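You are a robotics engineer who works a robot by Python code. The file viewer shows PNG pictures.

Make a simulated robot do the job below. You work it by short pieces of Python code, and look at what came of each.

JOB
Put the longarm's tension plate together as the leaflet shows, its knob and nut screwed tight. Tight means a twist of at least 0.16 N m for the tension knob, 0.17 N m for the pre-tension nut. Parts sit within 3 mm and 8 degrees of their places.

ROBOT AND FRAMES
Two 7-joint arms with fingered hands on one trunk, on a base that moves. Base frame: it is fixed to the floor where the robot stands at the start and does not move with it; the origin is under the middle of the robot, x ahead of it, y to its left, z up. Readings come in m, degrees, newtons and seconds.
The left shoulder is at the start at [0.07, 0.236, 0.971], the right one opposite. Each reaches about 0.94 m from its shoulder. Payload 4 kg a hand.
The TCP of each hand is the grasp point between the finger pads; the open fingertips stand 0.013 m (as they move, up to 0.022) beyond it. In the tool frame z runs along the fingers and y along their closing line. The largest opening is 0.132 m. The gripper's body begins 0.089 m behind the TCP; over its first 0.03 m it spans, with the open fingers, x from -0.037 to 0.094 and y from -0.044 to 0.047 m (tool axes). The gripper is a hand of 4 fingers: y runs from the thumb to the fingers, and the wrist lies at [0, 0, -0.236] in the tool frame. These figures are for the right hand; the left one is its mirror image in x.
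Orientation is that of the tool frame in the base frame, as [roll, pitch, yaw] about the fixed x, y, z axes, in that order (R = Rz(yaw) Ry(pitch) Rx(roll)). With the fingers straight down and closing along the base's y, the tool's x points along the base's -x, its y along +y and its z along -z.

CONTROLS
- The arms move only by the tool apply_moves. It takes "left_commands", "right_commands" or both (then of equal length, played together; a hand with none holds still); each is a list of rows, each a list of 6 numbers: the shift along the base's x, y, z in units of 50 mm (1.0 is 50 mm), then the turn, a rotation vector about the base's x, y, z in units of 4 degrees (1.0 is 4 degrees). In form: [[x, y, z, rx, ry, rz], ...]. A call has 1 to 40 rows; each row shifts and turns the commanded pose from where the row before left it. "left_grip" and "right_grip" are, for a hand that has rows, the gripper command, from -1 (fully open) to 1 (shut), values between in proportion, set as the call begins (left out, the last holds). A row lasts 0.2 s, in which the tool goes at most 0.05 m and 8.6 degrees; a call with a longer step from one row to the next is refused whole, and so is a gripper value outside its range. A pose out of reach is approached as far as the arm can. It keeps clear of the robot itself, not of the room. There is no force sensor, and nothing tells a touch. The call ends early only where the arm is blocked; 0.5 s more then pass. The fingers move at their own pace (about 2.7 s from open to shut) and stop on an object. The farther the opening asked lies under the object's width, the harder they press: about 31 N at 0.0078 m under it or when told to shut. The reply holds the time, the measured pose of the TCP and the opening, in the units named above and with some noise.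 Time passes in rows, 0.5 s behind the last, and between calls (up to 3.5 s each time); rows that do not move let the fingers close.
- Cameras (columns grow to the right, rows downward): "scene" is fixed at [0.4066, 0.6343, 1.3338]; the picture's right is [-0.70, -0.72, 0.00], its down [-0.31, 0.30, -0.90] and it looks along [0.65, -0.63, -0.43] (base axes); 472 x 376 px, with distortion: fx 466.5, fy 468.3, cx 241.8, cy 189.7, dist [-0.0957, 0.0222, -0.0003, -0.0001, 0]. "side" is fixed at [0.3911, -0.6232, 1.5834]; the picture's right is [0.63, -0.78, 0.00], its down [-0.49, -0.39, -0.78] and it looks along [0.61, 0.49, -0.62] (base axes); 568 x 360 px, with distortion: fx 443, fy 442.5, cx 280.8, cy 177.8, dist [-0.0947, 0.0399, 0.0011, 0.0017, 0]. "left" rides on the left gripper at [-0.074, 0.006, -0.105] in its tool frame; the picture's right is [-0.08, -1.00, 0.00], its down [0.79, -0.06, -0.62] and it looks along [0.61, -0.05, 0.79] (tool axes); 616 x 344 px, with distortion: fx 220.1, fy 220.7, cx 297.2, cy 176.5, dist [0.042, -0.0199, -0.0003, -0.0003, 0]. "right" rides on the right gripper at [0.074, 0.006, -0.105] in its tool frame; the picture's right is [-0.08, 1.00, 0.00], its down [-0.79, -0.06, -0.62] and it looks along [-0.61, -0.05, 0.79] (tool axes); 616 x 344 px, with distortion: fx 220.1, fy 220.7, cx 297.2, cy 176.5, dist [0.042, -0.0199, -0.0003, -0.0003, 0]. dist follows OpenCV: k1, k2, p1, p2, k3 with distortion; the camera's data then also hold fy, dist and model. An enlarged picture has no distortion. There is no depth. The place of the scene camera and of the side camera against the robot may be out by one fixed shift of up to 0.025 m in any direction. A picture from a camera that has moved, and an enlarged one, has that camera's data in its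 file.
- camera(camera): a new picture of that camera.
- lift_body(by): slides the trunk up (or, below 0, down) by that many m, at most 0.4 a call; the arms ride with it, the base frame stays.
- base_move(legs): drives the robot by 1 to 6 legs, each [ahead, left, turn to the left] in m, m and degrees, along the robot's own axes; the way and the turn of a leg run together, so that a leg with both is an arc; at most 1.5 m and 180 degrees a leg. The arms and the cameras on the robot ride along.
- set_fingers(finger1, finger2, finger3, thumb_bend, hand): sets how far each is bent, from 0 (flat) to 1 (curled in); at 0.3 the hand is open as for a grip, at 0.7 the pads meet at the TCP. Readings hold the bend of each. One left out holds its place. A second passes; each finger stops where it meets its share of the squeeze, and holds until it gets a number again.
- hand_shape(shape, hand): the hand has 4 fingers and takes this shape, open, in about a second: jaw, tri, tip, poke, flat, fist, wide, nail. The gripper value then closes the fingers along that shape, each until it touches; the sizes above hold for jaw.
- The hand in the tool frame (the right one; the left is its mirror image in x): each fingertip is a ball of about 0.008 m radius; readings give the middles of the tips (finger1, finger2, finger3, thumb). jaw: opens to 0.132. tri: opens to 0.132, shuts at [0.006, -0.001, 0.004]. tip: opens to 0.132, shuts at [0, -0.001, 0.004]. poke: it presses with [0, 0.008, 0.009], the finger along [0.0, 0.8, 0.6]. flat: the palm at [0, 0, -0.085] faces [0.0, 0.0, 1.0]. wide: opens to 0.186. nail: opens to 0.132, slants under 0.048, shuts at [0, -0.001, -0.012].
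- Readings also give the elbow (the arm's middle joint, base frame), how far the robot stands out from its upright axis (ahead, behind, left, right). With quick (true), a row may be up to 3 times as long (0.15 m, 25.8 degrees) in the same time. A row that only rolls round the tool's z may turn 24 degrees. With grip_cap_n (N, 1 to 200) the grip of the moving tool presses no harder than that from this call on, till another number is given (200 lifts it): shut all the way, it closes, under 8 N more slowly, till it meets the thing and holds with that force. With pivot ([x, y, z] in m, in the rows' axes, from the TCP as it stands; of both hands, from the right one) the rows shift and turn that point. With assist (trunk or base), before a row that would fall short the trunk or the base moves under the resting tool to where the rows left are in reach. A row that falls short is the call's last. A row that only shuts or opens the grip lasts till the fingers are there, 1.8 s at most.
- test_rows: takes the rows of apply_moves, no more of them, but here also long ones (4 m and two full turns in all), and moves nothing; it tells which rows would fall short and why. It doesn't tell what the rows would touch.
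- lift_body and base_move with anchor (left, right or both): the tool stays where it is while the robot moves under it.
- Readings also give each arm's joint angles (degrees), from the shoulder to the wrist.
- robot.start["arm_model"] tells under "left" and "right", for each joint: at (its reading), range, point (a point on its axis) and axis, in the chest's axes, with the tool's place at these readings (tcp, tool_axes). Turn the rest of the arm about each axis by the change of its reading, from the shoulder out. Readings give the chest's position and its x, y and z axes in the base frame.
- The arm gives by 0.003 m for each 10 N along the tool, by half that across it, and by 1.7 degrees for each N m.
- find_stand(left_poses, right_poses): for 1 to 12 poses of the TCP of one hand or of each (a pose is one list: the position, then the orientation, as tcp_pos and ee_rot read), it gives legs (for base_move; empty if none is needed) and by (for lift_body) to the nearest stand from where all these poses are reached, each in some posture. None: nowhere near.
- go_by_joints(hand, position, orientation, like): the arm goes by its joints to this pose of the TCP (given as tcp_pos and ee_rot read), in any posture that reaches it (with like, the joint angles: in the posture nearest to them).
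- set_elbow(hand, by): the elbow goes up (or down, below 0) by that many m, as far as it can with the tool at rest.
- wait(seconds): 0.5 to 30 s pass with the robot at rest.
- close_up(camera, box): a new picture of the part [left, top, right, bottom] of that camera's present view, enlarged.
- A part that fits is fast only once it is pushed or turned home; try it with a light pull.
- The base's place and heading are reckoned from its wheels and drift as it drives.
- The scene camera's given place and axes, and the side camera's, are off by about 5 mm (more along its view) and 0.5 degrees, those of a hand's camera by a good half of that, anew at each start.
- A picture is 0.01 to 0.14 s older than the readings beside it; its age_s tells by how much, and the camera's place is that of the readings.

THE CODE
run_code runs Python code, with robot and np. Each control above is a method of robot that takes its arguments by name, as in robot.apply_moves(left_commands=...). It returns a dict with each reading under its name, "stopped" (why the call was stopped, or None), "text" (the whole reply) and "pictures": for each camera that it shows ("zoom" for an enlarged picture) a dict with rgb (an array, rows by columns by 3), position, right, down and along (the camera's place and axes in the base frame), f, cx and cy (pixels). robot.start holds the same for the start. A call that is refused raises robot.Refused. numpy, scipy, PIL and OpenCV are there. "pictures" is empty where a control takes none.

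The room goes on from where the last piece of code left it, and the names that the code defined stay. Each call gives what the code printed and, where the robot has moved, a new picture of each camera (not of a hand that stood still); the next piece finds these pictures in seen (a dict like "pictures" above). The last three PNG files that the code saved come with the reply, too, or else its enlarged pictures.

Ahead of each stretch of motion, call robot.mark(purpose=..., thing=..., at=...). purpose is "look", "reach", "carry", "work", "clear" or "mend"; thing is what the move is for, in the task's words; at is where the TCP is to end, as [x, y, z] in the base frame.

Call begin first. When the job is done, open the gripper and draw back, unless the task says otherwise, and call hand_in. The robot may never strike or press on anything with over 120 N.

Request:
begin()

```text
The code runs in /workdir/runs/start0.
time: 0.0
left_tcp_pos: [0.4495, 0.1846, 0.9593]
left_ee_rot: [-179.9, -0.2, -179.9]
left_width: 0.1318
left_shape: jaw
left_bend: [0.3, 0.3, 0.3, 0.3]
left_fingertips: [[-0.0228, 0.0738, 0.0057], [0.0, 0.0733, 0.0055], [0.0225, 0.0735, 0.0043], [0.0002, -0.0757, 0.0039]]
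left_joint angles: [152.4, 30.4, -120.5, 106.2, -83.7, 50.8, -116.1]
left_elbow: [0.2268, 0.391, 1.2412]
right_tcp_pos: [0.468, -0.1316, 1.0042]
right_ee_rot: [180.0, 0.1, 180.0]
right_width: 0.1318
right_shape: jaw
right_bend: [0.3, 0.3, 0.3, 0.3]
right_fingertips: [[0.0229, 0.0742, 0.0056], [0.0003, 0.0742, 0.0059], [-0.0229, 0.0743, 0.005], [0.0003, -0.0753, 0.0038]]
right_joint angles: [154.8, 18.1, -123.1, 93.9, -83.7, 59.0, 60.2]
right_elbow: [0.2276, -0.3194, 1.2713]
trunk travel left (down, up): [-0.45, 0.49]
robot x, y, heading: [-0.0033, -0.0013, -0.1]
stands out: [0.549, 0.288, 0.466, 0.396]
chest position: [0.0028, 0.0006, 0.9698]
chest axes: [[1.0, 0.0, -0.0029], [0.0, 1.0, -0.0003], [0.0029, 0.0003, 1.0]]
at 0 s; pictures: scene, right, left, side
```

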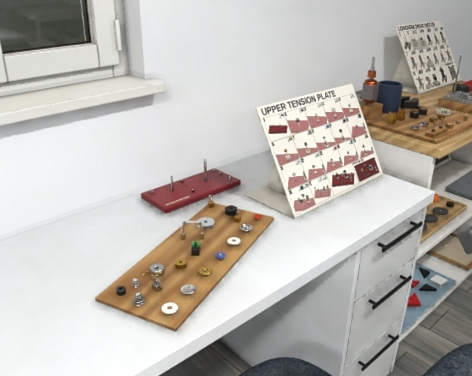

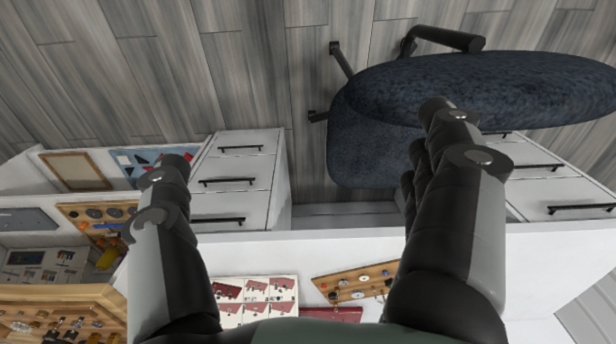

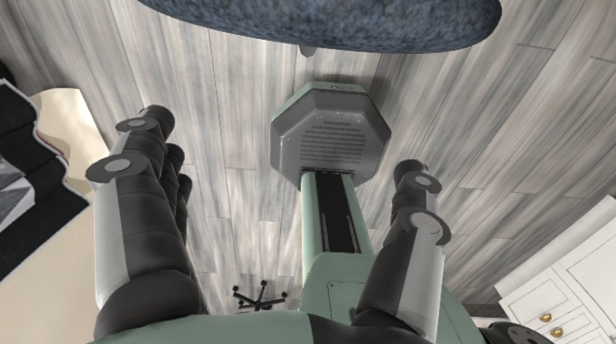

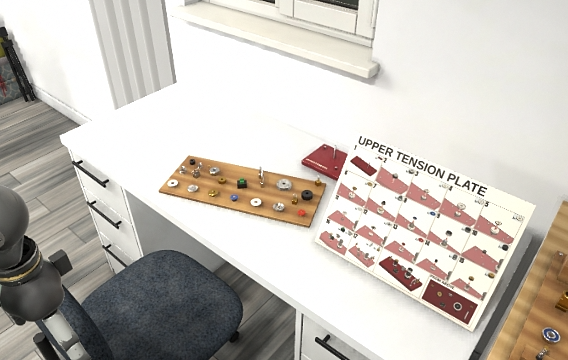

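```python
from PIL import Image
import cv2
print(robot.start.keys())
print(robot.start['arm_model'])
def zoom(cam,box,name=None):
    r=robot.close_up(camera=cam,box=box)
    p=r['pictures']['zoom']
    if name: Image.fromarray(p['rgb']).save(name)
    return p
p=zoom('side',[310,125,545,340],'a.png'); print(p['rgb'].shape,{k:v for k,v in p.items() if k!='rgb'})
p=zoom('scene',[250,80,390,220],'b.png');print(p['rgb'].shape)
p=zoom('scene',[90,150,290,340],'c.png');print(p['rgb'].shape)
```

```text
dict_keys(['stopped', 'text', 'time', 'left_tcp_pos', 'left_ee_rot', 'left_width', 'left_shape', 'left_bend', 'left_fingertips', 'left_joint angles', 'left_elbow', 'right_tcp_pos', 'right_ee_rot', 'right_width', 'right_shape', 'right_bend', 'right_fingertips', 'right_joint angles', 'right_elbow', 'trunk travel left (down, up)', 'robot x, y, heading', 'stands out', 'chest position', 'chest axes', 'pictures', 'arm_model'])
{'left': {'at': [152.43, 30.39, -120.53, 106.23, -83.71, 50.84, -116.11], 'range': [[-66.0, 170.0], [-23.0, 147.0], [-147.0, 147.0], [2.0, 144.0], [-84.0, 84.0], [-115.0, 115.0], [-172.0, 172.0]], 'point': [[0.0672, 0.162, 0.0005], [0.0672, 0.2352, 0.0005], [0.1085, 0.2879, 0.0804], [0.2255, 0.3875, 0.2714], [0.3874, 0.1568, 0.277], [0.4422, 0.1836, 0.2277], [0.4425, 0.1837, 0.1727]], 'axis': [[0.0, -1.0, -0.0003], [-0.8878, -0.0001, 0.4602], [-0.397, -0.5057, -0.766], [0.6464, 0.4384, -0.6245], [-0.5633, -0.2779, -0.7782], [-0.4407, 0.8976, -0.0015], [-0.0046, -0.0006, 1.0]], 'slides': [False, False, False, False, False, False, False], 'tcp': [0.4433, 0.1838, -0.0087], 'tool_axes': [[-1.0, -0.0008, -0.0046], [-0.0008, 1.0, 0.0006], [0.0046, 0.0006, -1.0]]}, 'right': {'at': [154.85, 18.12, -123.15, 93.9, -83.7, 59.04, 60.16], 'range': [[-66.0, 170.0], [-23.0,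 147.0], [-147.0, 147.0], [2.0, 144.0], [-84.0, 84.0], [-115.0, 115.0], [-172.0, 172.0]], 'point': [[0.0672, -0.1626, 0.0004], [0.0672, -0.2358, 0.0004], [0.109, -0.2683, 0.0902], [0.2256, -0.319, 0.2998], [0.4011, -0.0986, 0.3118], [0.4597, -0.1322, 0.2717], [0.4599, -0.1321, 0.2167]], 'axis': [[0.0, -1.0, -0.0003], [0.9064, 0.0001, -0.4224], [0.4014, -0.3113, 0.8614], [-0.6871, 0.5195, 0.5079], [0.4417, -0.2564, 0.8597], [0.498, 0.8672, 0.0027], [0.0051, 0.0002, -1.0]], 'slides': [False, False, False, False, False, False, False], 'tcp': [0.4609, -0.1321, 0.0354], 'tool_axes': [[-1.0, 0.0005, -0.0051], [0.0005, 1.0, 0.0002], [0.0051, 0.0002, -1.0]]}}
(357, 568, 3) {'position': array([ 0.3911, -0.6232,  1.5834]), 'right': array([ 0.627, -0.779,  0.   ]), 'down': array([-0.4855, -0.3908, -0.782 ]), 'along': array([ 0.6092,  0.4904, -0.6232]), 'f': 710.6, 'cx': 78.7, 'cy': 87.6, 'age_s': 0.04}
(376, 472, 3)
(376, 472, 3)
at 0 s; pictures: a.png, b.png, c.png
```

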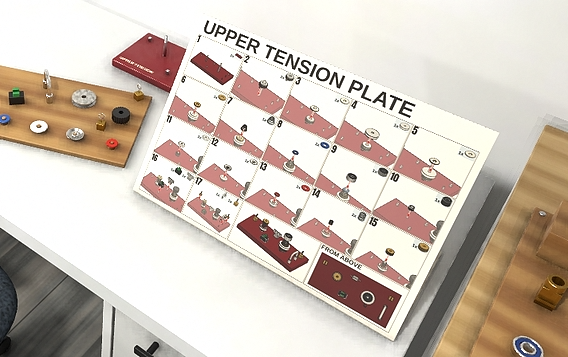

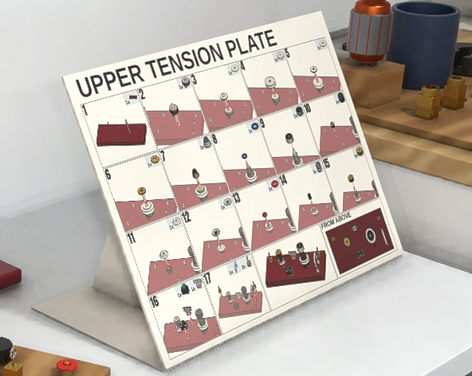

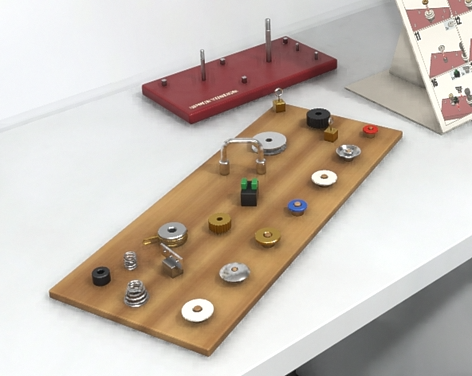

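```python
def cam_project(c,P):
    P=np.atleast_2d(np.array(P,float))
    d=P-np.array(c['position'])
    x=d@np.array(c['right']);y=d@np.array(c['down']);z=d@np.array(c['along'])
    x=x/z;y=y/z
    if 'dist' in c:
        k1,k2,p1,p2,k3=c['dist']
        r2=x*x+y*y; rad=1+k1*r2+k2*r2*r2+k3*r2**3
        x,y=x*rad+2*p1*x*y+p2*(r2+2*x*x), y*rad+p1*(r2+2*y*y)+2*p2*x*y
    return np.stack([c['f']*x+c['cx'],c.get('fy',c['f'])*y+c['cy']],1)
def cam_ray(c,u,v):
    K=np.array([[c['f'],0,c['cx']],[0,c.get('fy',c['f']),c['cy']],[0,0,1.]])
    if 'dist' in c:
        x,y=cv2.undistortPointsIter(np.array([[[u,v]]],float),K,np.array(c['dist'],float),None,None,(3,100,1e-9))[0,0]
    else: x,y=(u-c['cx'])/c['f'],(v-c['cy'])/c['f']
    d=x*np.array(c['right'])+y*np.array(c['down'])+np.array(c['along'])
    return np.array(c['position']),d/np.linalg.norm(d)
def tri(obs):
    A=np.zeros((3,3));b=np.zeros(3);rs=[]
    for c,u,v in obs:
        o,d=cam_ray(c,u,v);M=np.eye(3)-np.outer(d,d);A+=M;b+=M@o;rs.append((o,M))
    P=np.linalg.solve(A,b)
    return P,[np.linalg.norm(M@(P-o)) for o,M in rs]
def onz(c,u,v,z):
    o,d=cam_ray(c,u,v);return o+d*(z-o[2])/d[2]
for k,c in robot.start['pictures'].items(): print(k,{a:b for a,b in c.items() if a!='rgb'})
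def big(p,name,s=2):
    Image.fromarray(p['rgb']).resize((p['rgb'].shape[1]*s,p['rgb'].shape[0]*s),Image.LANCZOS).save(name)
big(zoom('side',[345,145,440,205]),'a.png')
big(zoom('side',[430,170,525,235]),'b.png')
big(zoom('side',[320,185,415,245]),'c.png')
```

```text
scene {'position': array([0.4066, 0.6343, 1.3338]), 'right': array([-0.6963, -0.7178,  0.    ]), 'down': array([-0.3102,  0.3009, -0.9018]), 'along': array([ 0.6473, -0.6279, -0.4322]), 'f': 466.5, 'cx': 241.8, 'cy': 189.7, 'fy': 468.3, 'dist': array([-0.0957,  0.0222, -0.0003, -0.0001,  0.    ]), 'model': 'radial', 'age_s': 0.026}
right {'position': array([ 0.3935, -0.1254,  1.1085]), 'right': array([0.0771, 0.9971, 0.0011]), 'down': array([ 0.7855, -0.0614,  0.6158]), 'along': array([ 0.6141, -0.0466, -0.7878]), 'f': 220.1, 'cx': 297.2, 'cy': 176.5, 'fy': 220.7, 'dist': array([ 0.042 , -0.0199, -0.0003, -0.0003,  0.    ]), 'model': 'radial', 'age_s': 0.021}
left {'position': array([0.5235, 0.1906, 1.0628]), 'right': array([ 7.830e-02, -9.969e-01,  6.000e-04]), 'down': array([-0.7836, -0.0612,  0.6182]), 'along': array([-0.6163, -0.0488, -0.786 ]), 'f': 220.1, 'cx': 297.2, 'cy': 176.5, 'fy': 220.7, 'dist': array([ 0.042 , -0.0199, -0.0003, -0.0003,  0.    ]), 'model': 'radial', 'age_s': 0.037}
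side {'position': array([ 0.3911, -0.6232,  1.5834]), 'right': array([ 0.627, -0.779,  0.   ]), 'down': array([-0.4855, -0.3908, -0.782 ]), 'along': array([ 0.6092,  0.4904, -0.6232]), 'f': 443.0, 'cx': 280.8, 'cy': 177.8, 'fy': 442.5, 'dist': array([-0.0947,  0.0399,  0.0011,  0.0017,  0.    ]), 'model': 'radial', 'age_s': 0.04}
at 0 s; pictures: a.png, b.png, c.png
```

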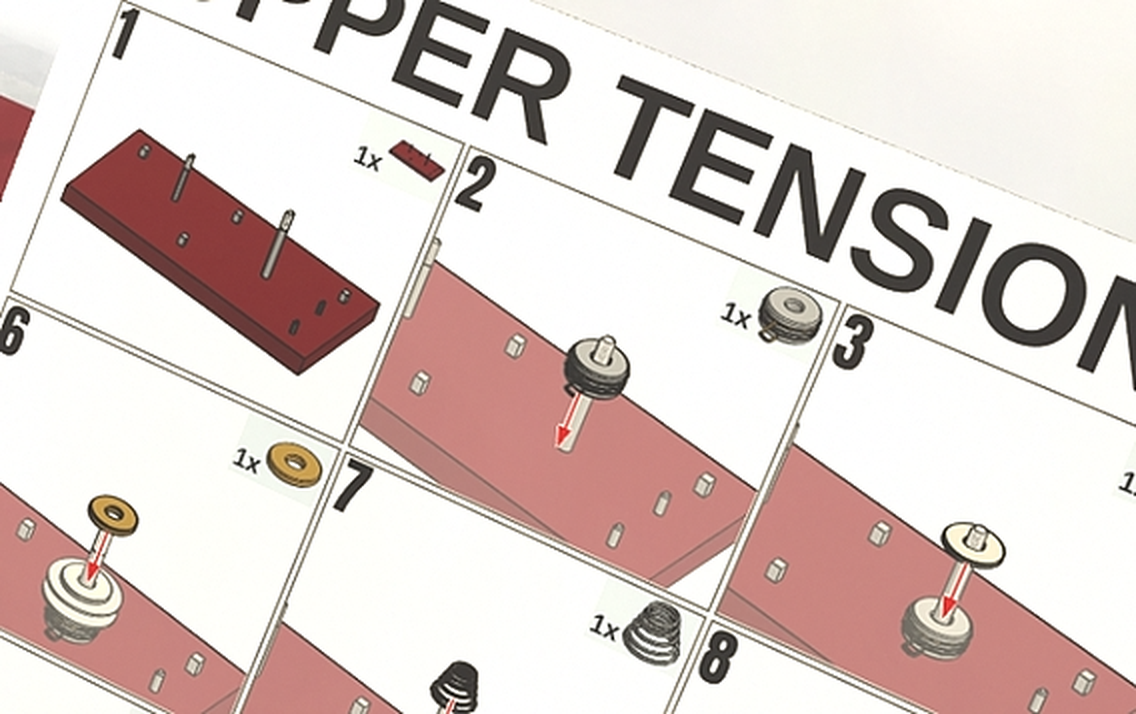

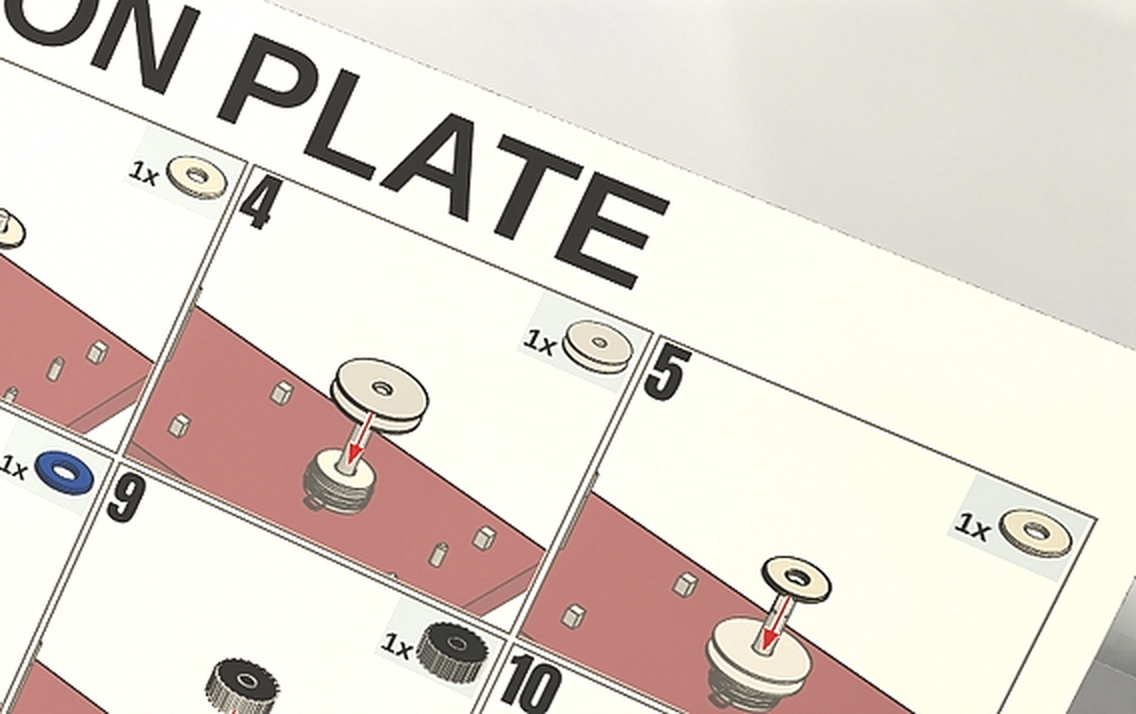

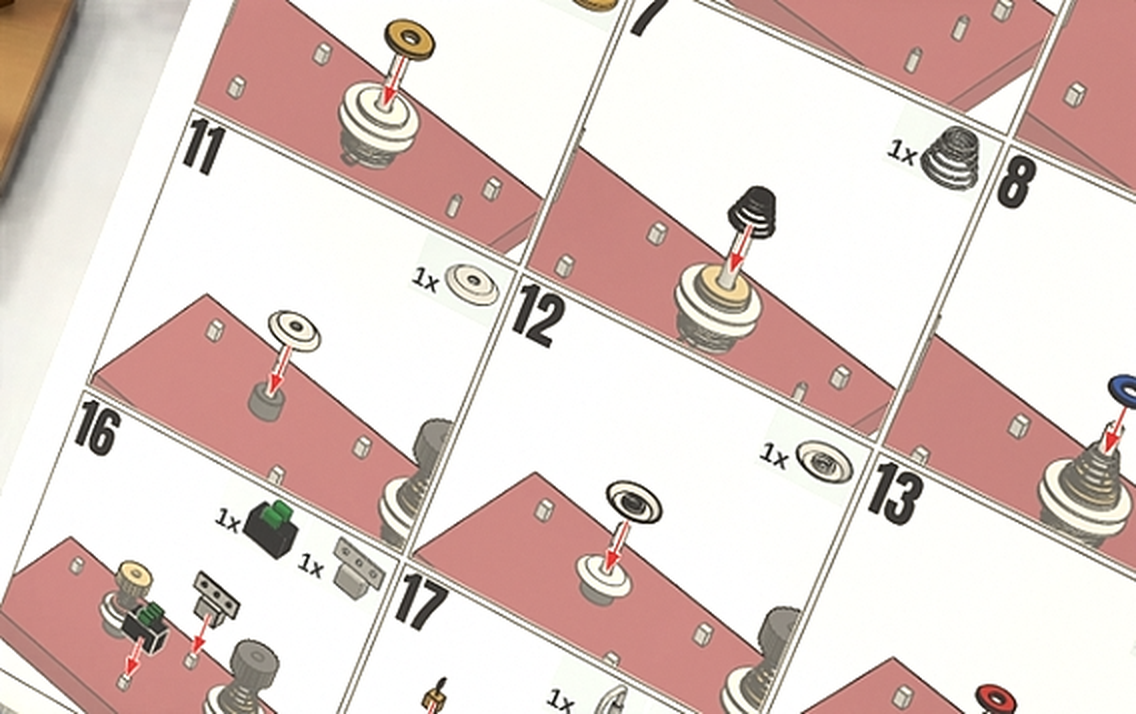

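```python
big(zoom('side',[385,195,480,255]),'a.png')
big(zoom('side',[435,220,530,290]),'b.png')
big(zoom('side',[305,222,400,282]),'c.png')
```

```text
at 0 s; pictures: a.png, b.png, c.png
```

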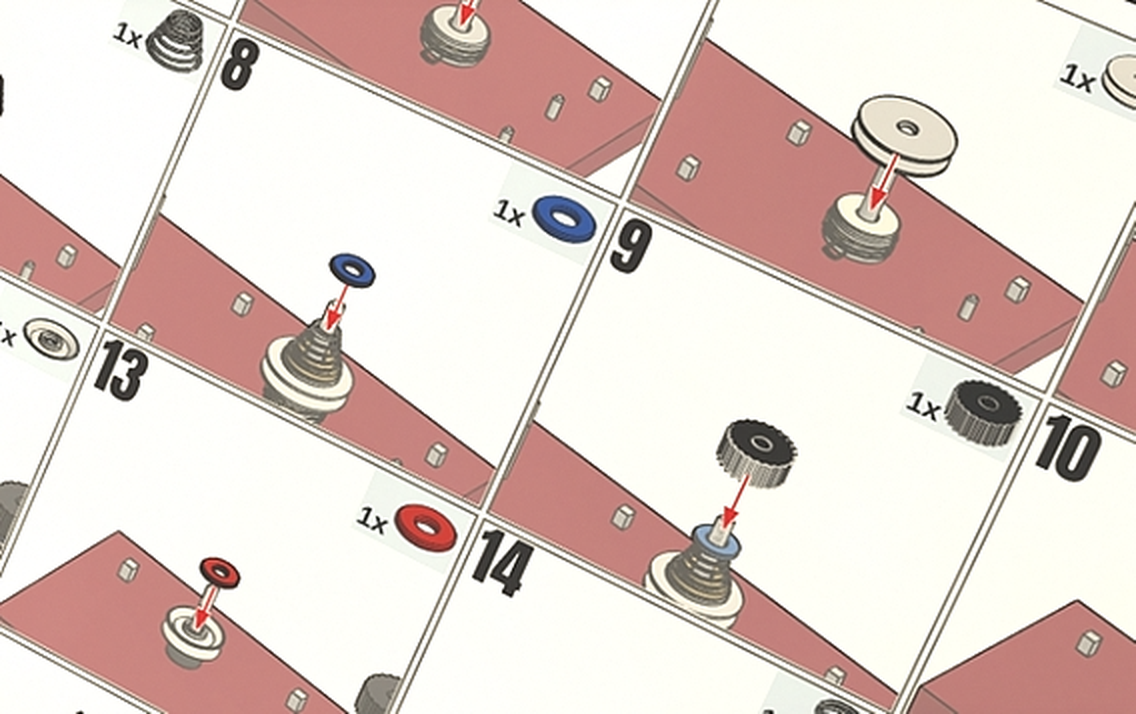

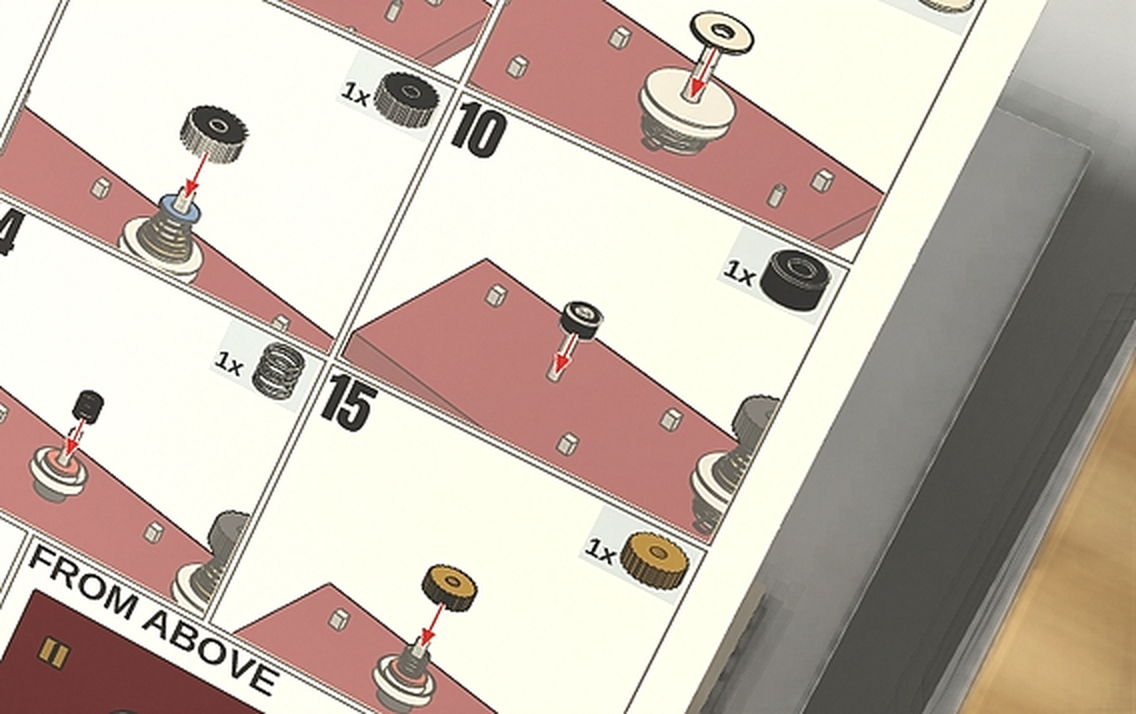

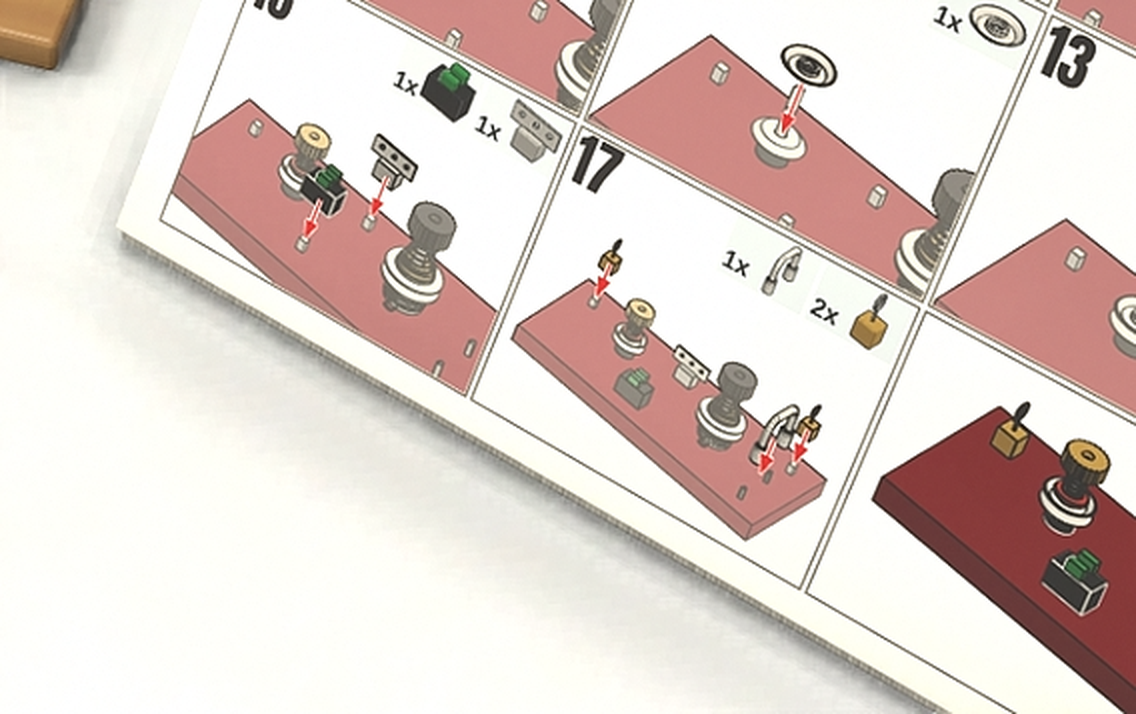

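```python
big(zoom('side',[360,240,440,295]),'a.png')
big(zoom('side',[410,265,490,330]),'b.png')
big(zoom('side',[320,222,385,275]),'c.png')
```

```text
at 0 s; pictures: a.png, b.png, c.png
```

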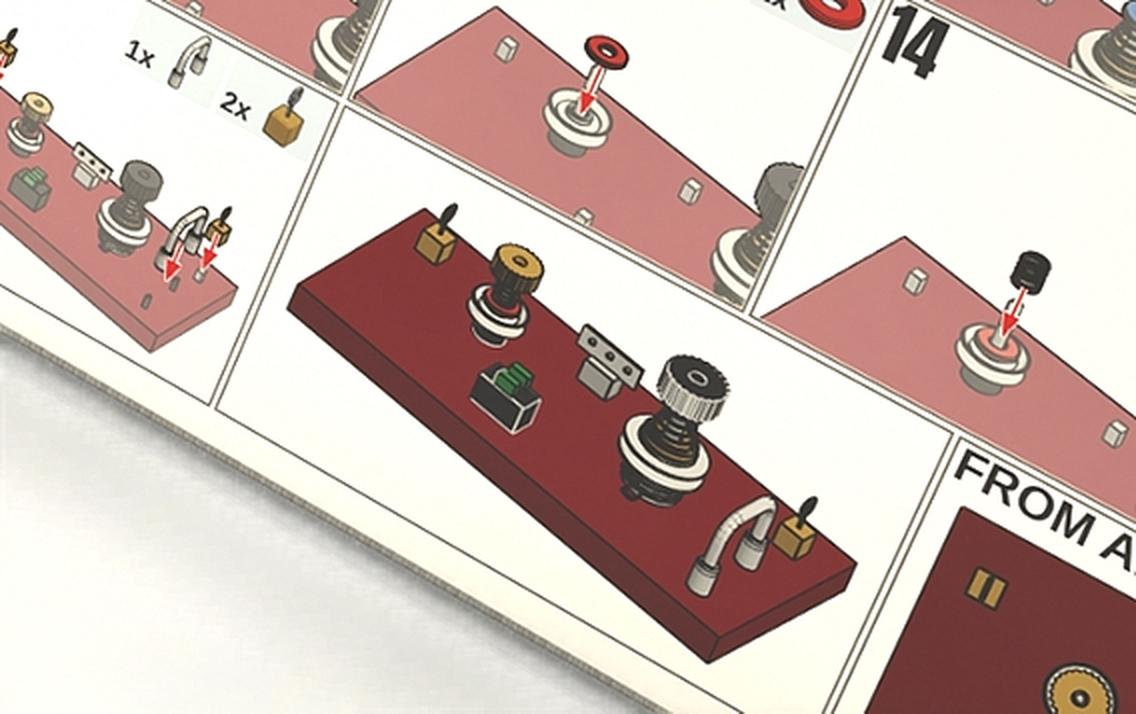

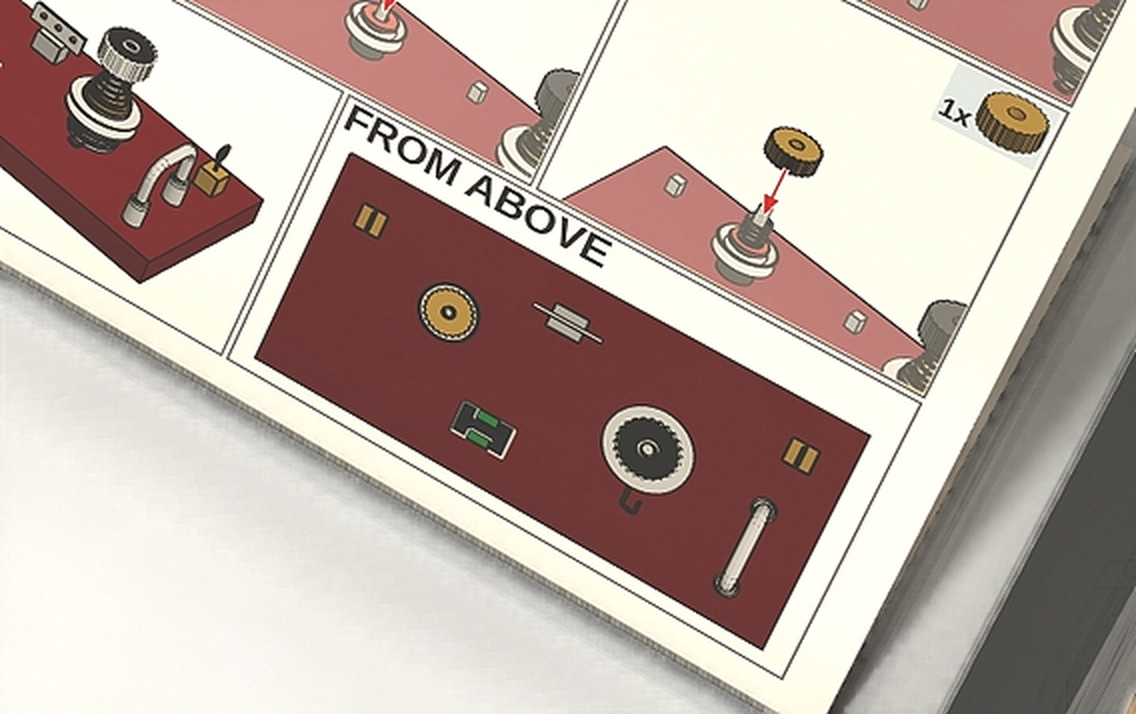

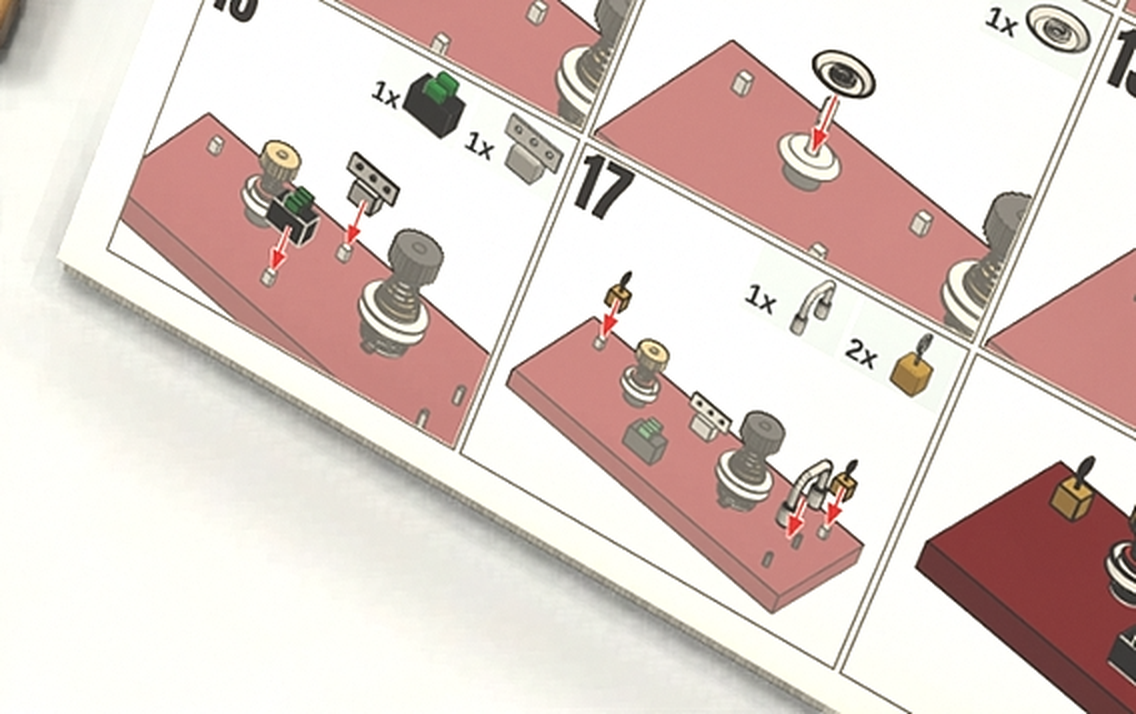

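```python
Z={}
Z['s1']=zoom('scene',[95,255,190,335]);big(Z['s1'],'a.png')
Z['s2']=zoom('scene',[160,210,245,285]);big(Z['s2'],'b.png')
Z['s3']=zoom('scene',[190,185,280,255]);big(Z['s3'],'c.png')
```

```text
at 0 s; pictures: a.png, b.png, c.png
```

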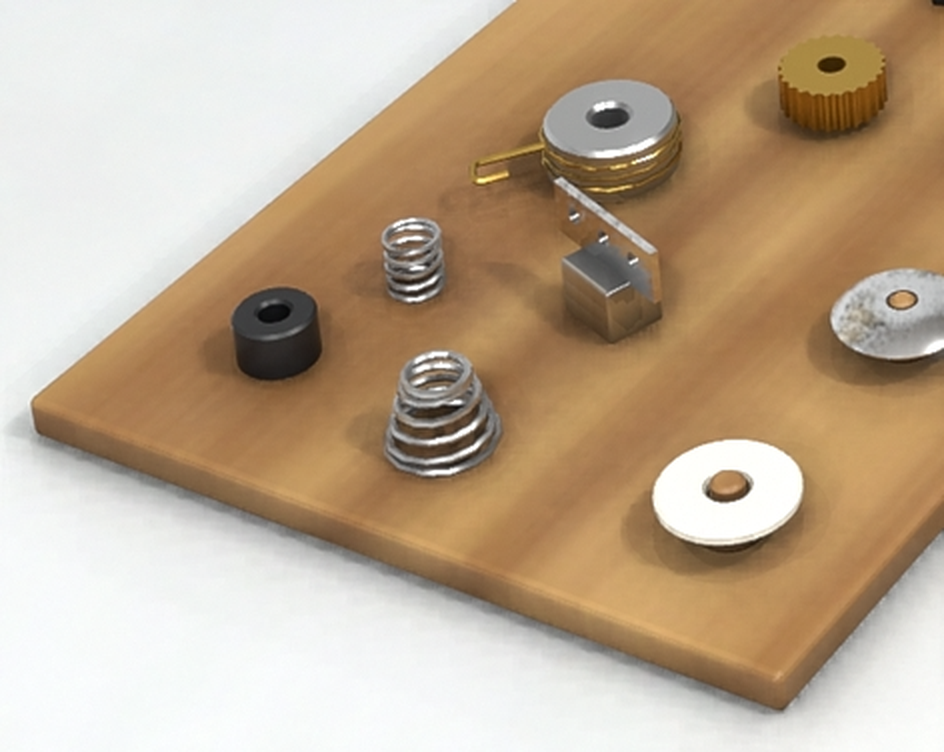

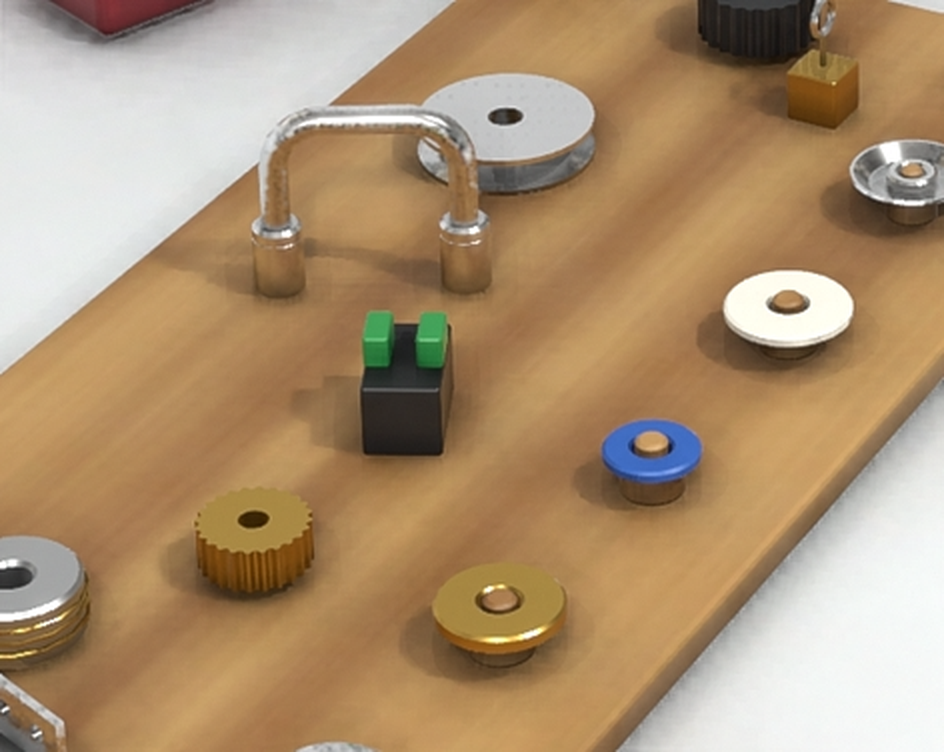

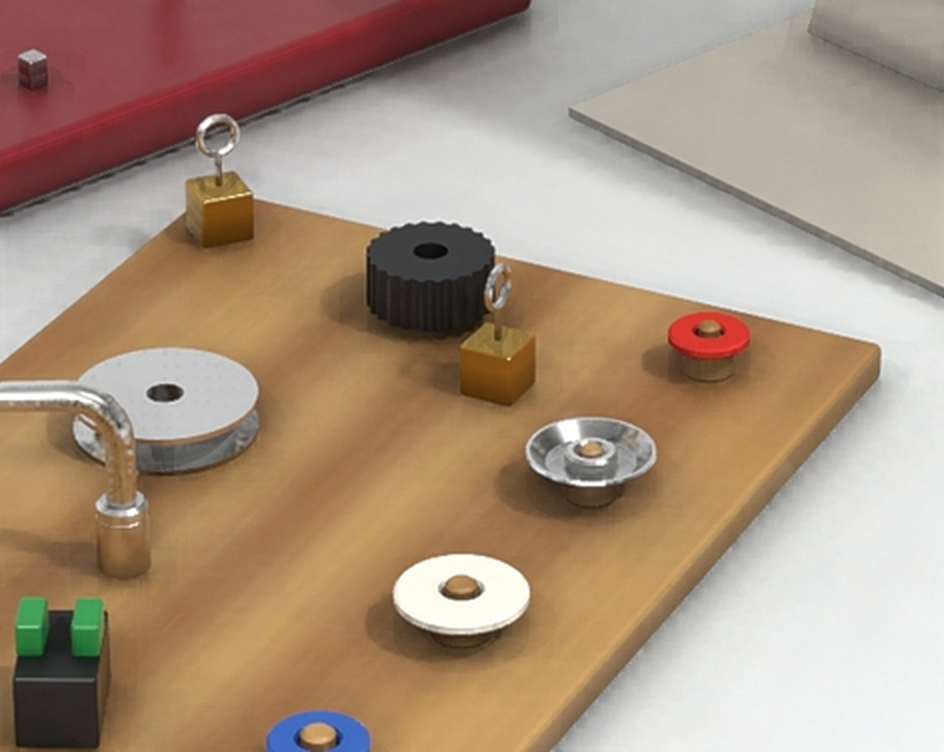

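```python
Z['d1']=zoom('side',[155,148,250,208]);big(Z['d1'],'a.png')
Z['d2']=zoom('side',[235,160,335,232]);big(Z['d2'],'b.png')
Z['s4']=zoom('scene',[138,145,245,220]);big(Z['s4'],'c.png')
```

```text
at 0 s; pictures: a.png, b.png, c.png
```

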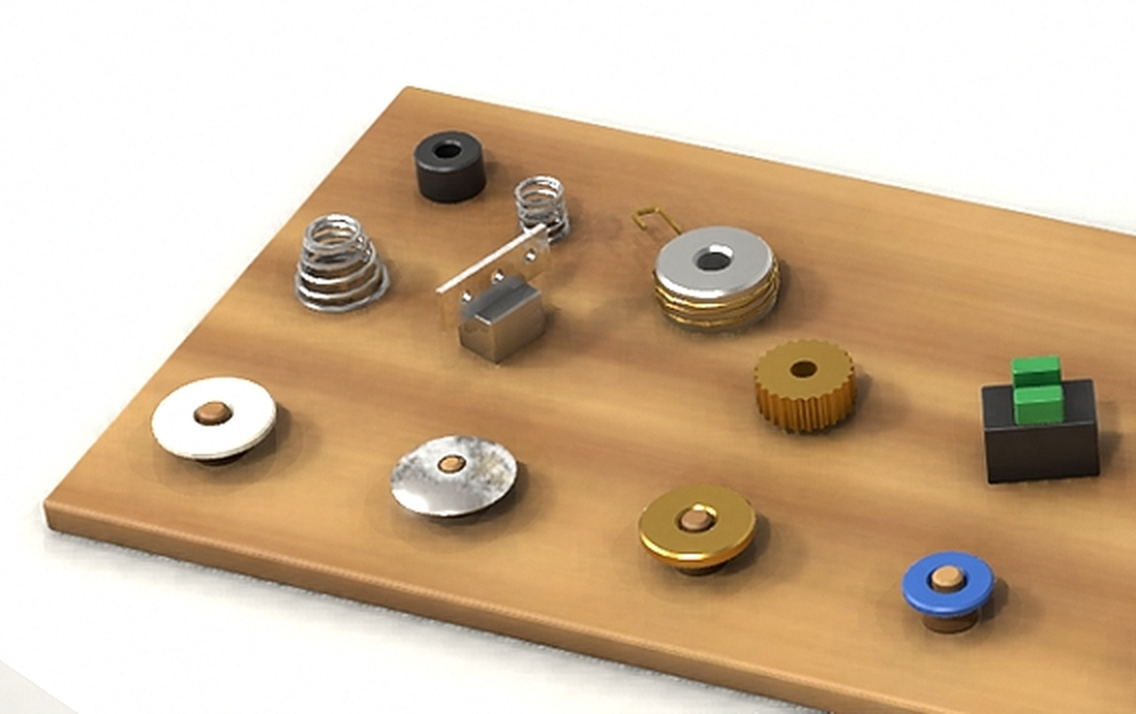

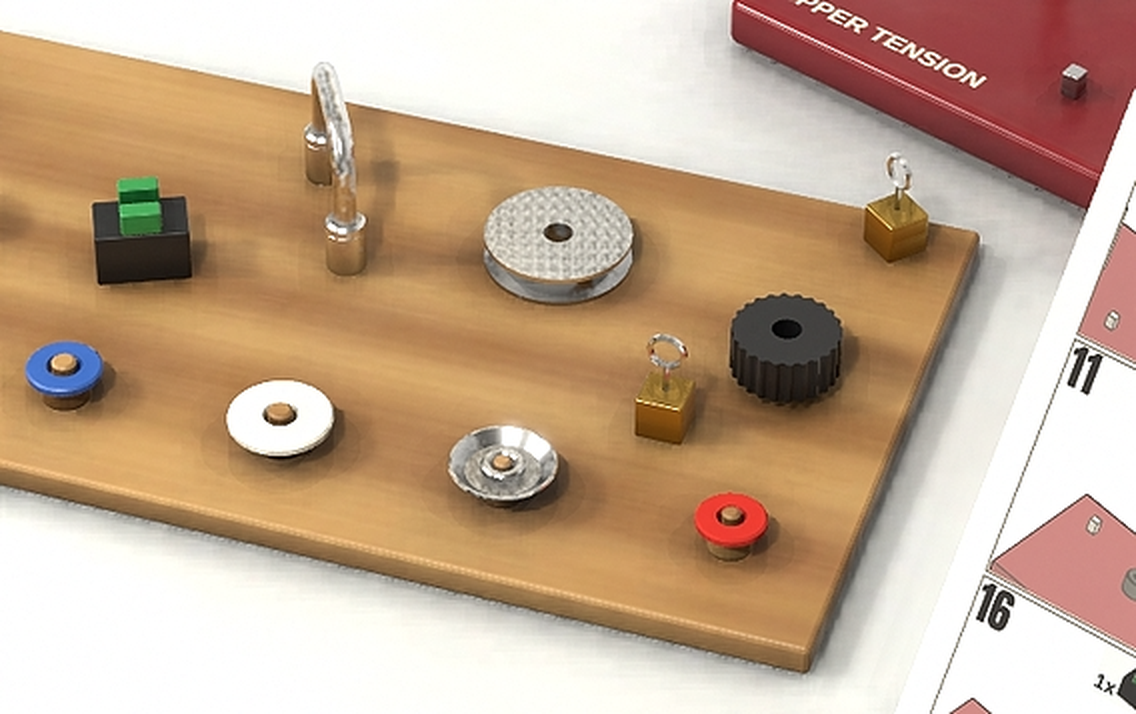

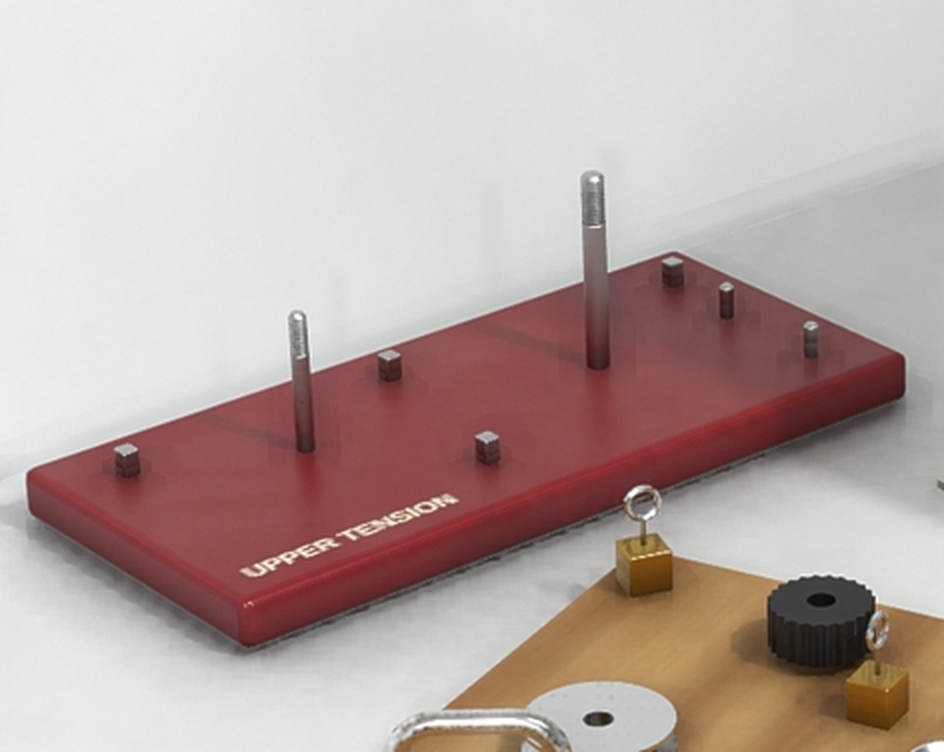

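```python
def h(k,u,v,s=2): return (Z[k],(u+.5)/s-.5,(v+.5)/s-.5)
obs={'spacer':[h('s1',272,312),h('d1',447,150)],
'nut':[h('s1',831,64),h('d1',803,369)],
'check':[h('s1',609,115),h('d1',713,259)],
'hook':[h('s1',474,168),h('d1',655,208)],
'white1':[h('s1',728,482),h('d1',212,410)],
'dome':[h('s1',902,299),h('d1',451,463)],
'brass':[h('s2',500,598),h('d1',696,518)],
'blue':[h('s2',651,440),h('d1',947,575)],
'white2':[h('s2',788,298),h('d2',279,411)],
'cup':[h('s3',591,448),h('d2',503,461)],
'red':[h('s3',708,327),h('d2',731,513)],
'knob':[h('s3',430,250),h('d2',787,328)],
'wheel':[h('s3',164,392),h('d2',557,232)],
'eye1':[h('s3',217,134),h('d2',899,171)],
'eye2':[h('s3',498,286),h('d2',667,351)],
'pegF':[h('s4',487,436),h('d2',1074,70)],
'cone':[h('s1',437,372),h('d1',333,233)],
'spring':[h('s1',412,233),h('d1',540,189)],
'g1':[h('s1',559,180),h('d1',545,227)],
'g2':[h('s1',656,252),h('d1',440,291)],
'u1':[h('s2',276,228),h('d2',318,135)],
'u2':[h('s2',464,222),h('d2',345,225)],
'sens':[h('s2',406,328),h('d2',139,197)],
'c1':[h('s1',35,400),h('d1',407,88)],
'c2':[h('s1',785,686),h('d1',45,503)],
'c3':[h('s3',878,345),h('d2',807,655)],
'pl':[h('s4',247,604),h('d2',733,5)],
}
P0={}
for k,o in obs.items():
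    P,e=tri(o);P0[k]=P;print(k,P.round(4),np.round(e,4))
```

```text
spacer [1.0906 0.2957 0.7673] [0.0062 0.0062]
nut [1.0823 0.1552 0.7678] [0.0055 0.0055]
check [1.0994 0.2045 0.7689] [0.0057 0.0057]
hook [1.1078 0.2352 0.7657] [0.0055 0.0055]
white1 [0.9796 0.2587 0.7673] [0.006 0.006]
dome [1.0026 0.197  0.7671] [0.0057 0.0057]
brass [1.0254 0.135  0.7669] [0.0054 0.0054]
blue [1.0482 0.0731 0.7665] [0.0051 0.0051]
white2 [1.0707 0.0112 0.7662] [0.0049 0.0049]
cup [ 1.0937 -0.051   0.7658] [0.0045 0.0045]
red [ 1.1165 -0.1128  0.7652] [0.0042 0.0042]
knob [ 1.1827 -0.083   0.7719] [0.0042 0.0042]
wheel [1.1834 0.0013 0.7644] [0.0048 0.0048]
eye1 [ 1.251  -0.0734  0.7824] [0.0044 0.0044]
eye2 [ 1.144  -0.0693  0.782 ] [0.0043 0.0043]
pegF [ 1.3348 -0.0805  0.7735] [0.0042 0.0042]
cone [1.0429 0.2851 0.7729] [0.0062 0.0062]
spring [1.0917 0.2608 0.7696] [0.0057 0.0057]
g1 [1.0716 0.2354 0.7811] [0.0058 0.0058]
g2 [1.0359 0.2354 0.7815] [0.0055 0.0055]
u1 [1.169  0.082  0.7712] [0.0057 0.0057]
u2 [1.1419 0.0479 0.7705] [0.0055 0.0055]
sens [1.1046 0.0954 0.7797] [0.0048 0.0048]
c1 [1.1138 0.3396 0.7551] [0.0063 0.0063]
c2 [0.9388 0.2767 0.7534] [0.0053 0.0053]
c3 [ 1.0973 -0.1535  0.7517] [0.0048 0.0048]
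pl [1.3093 0.0303 0.763 ] [0.0053 0.0053]
at 0 s; pictures: none, as the robot has not moved
```

```python
S=robot.start['pictures']
big(S['right'],'a.png');big(S['left'],'b.png');big(S['side'],'c.png')
```

```text
at 0 s; pictures: a.png, b.png, c.png
```

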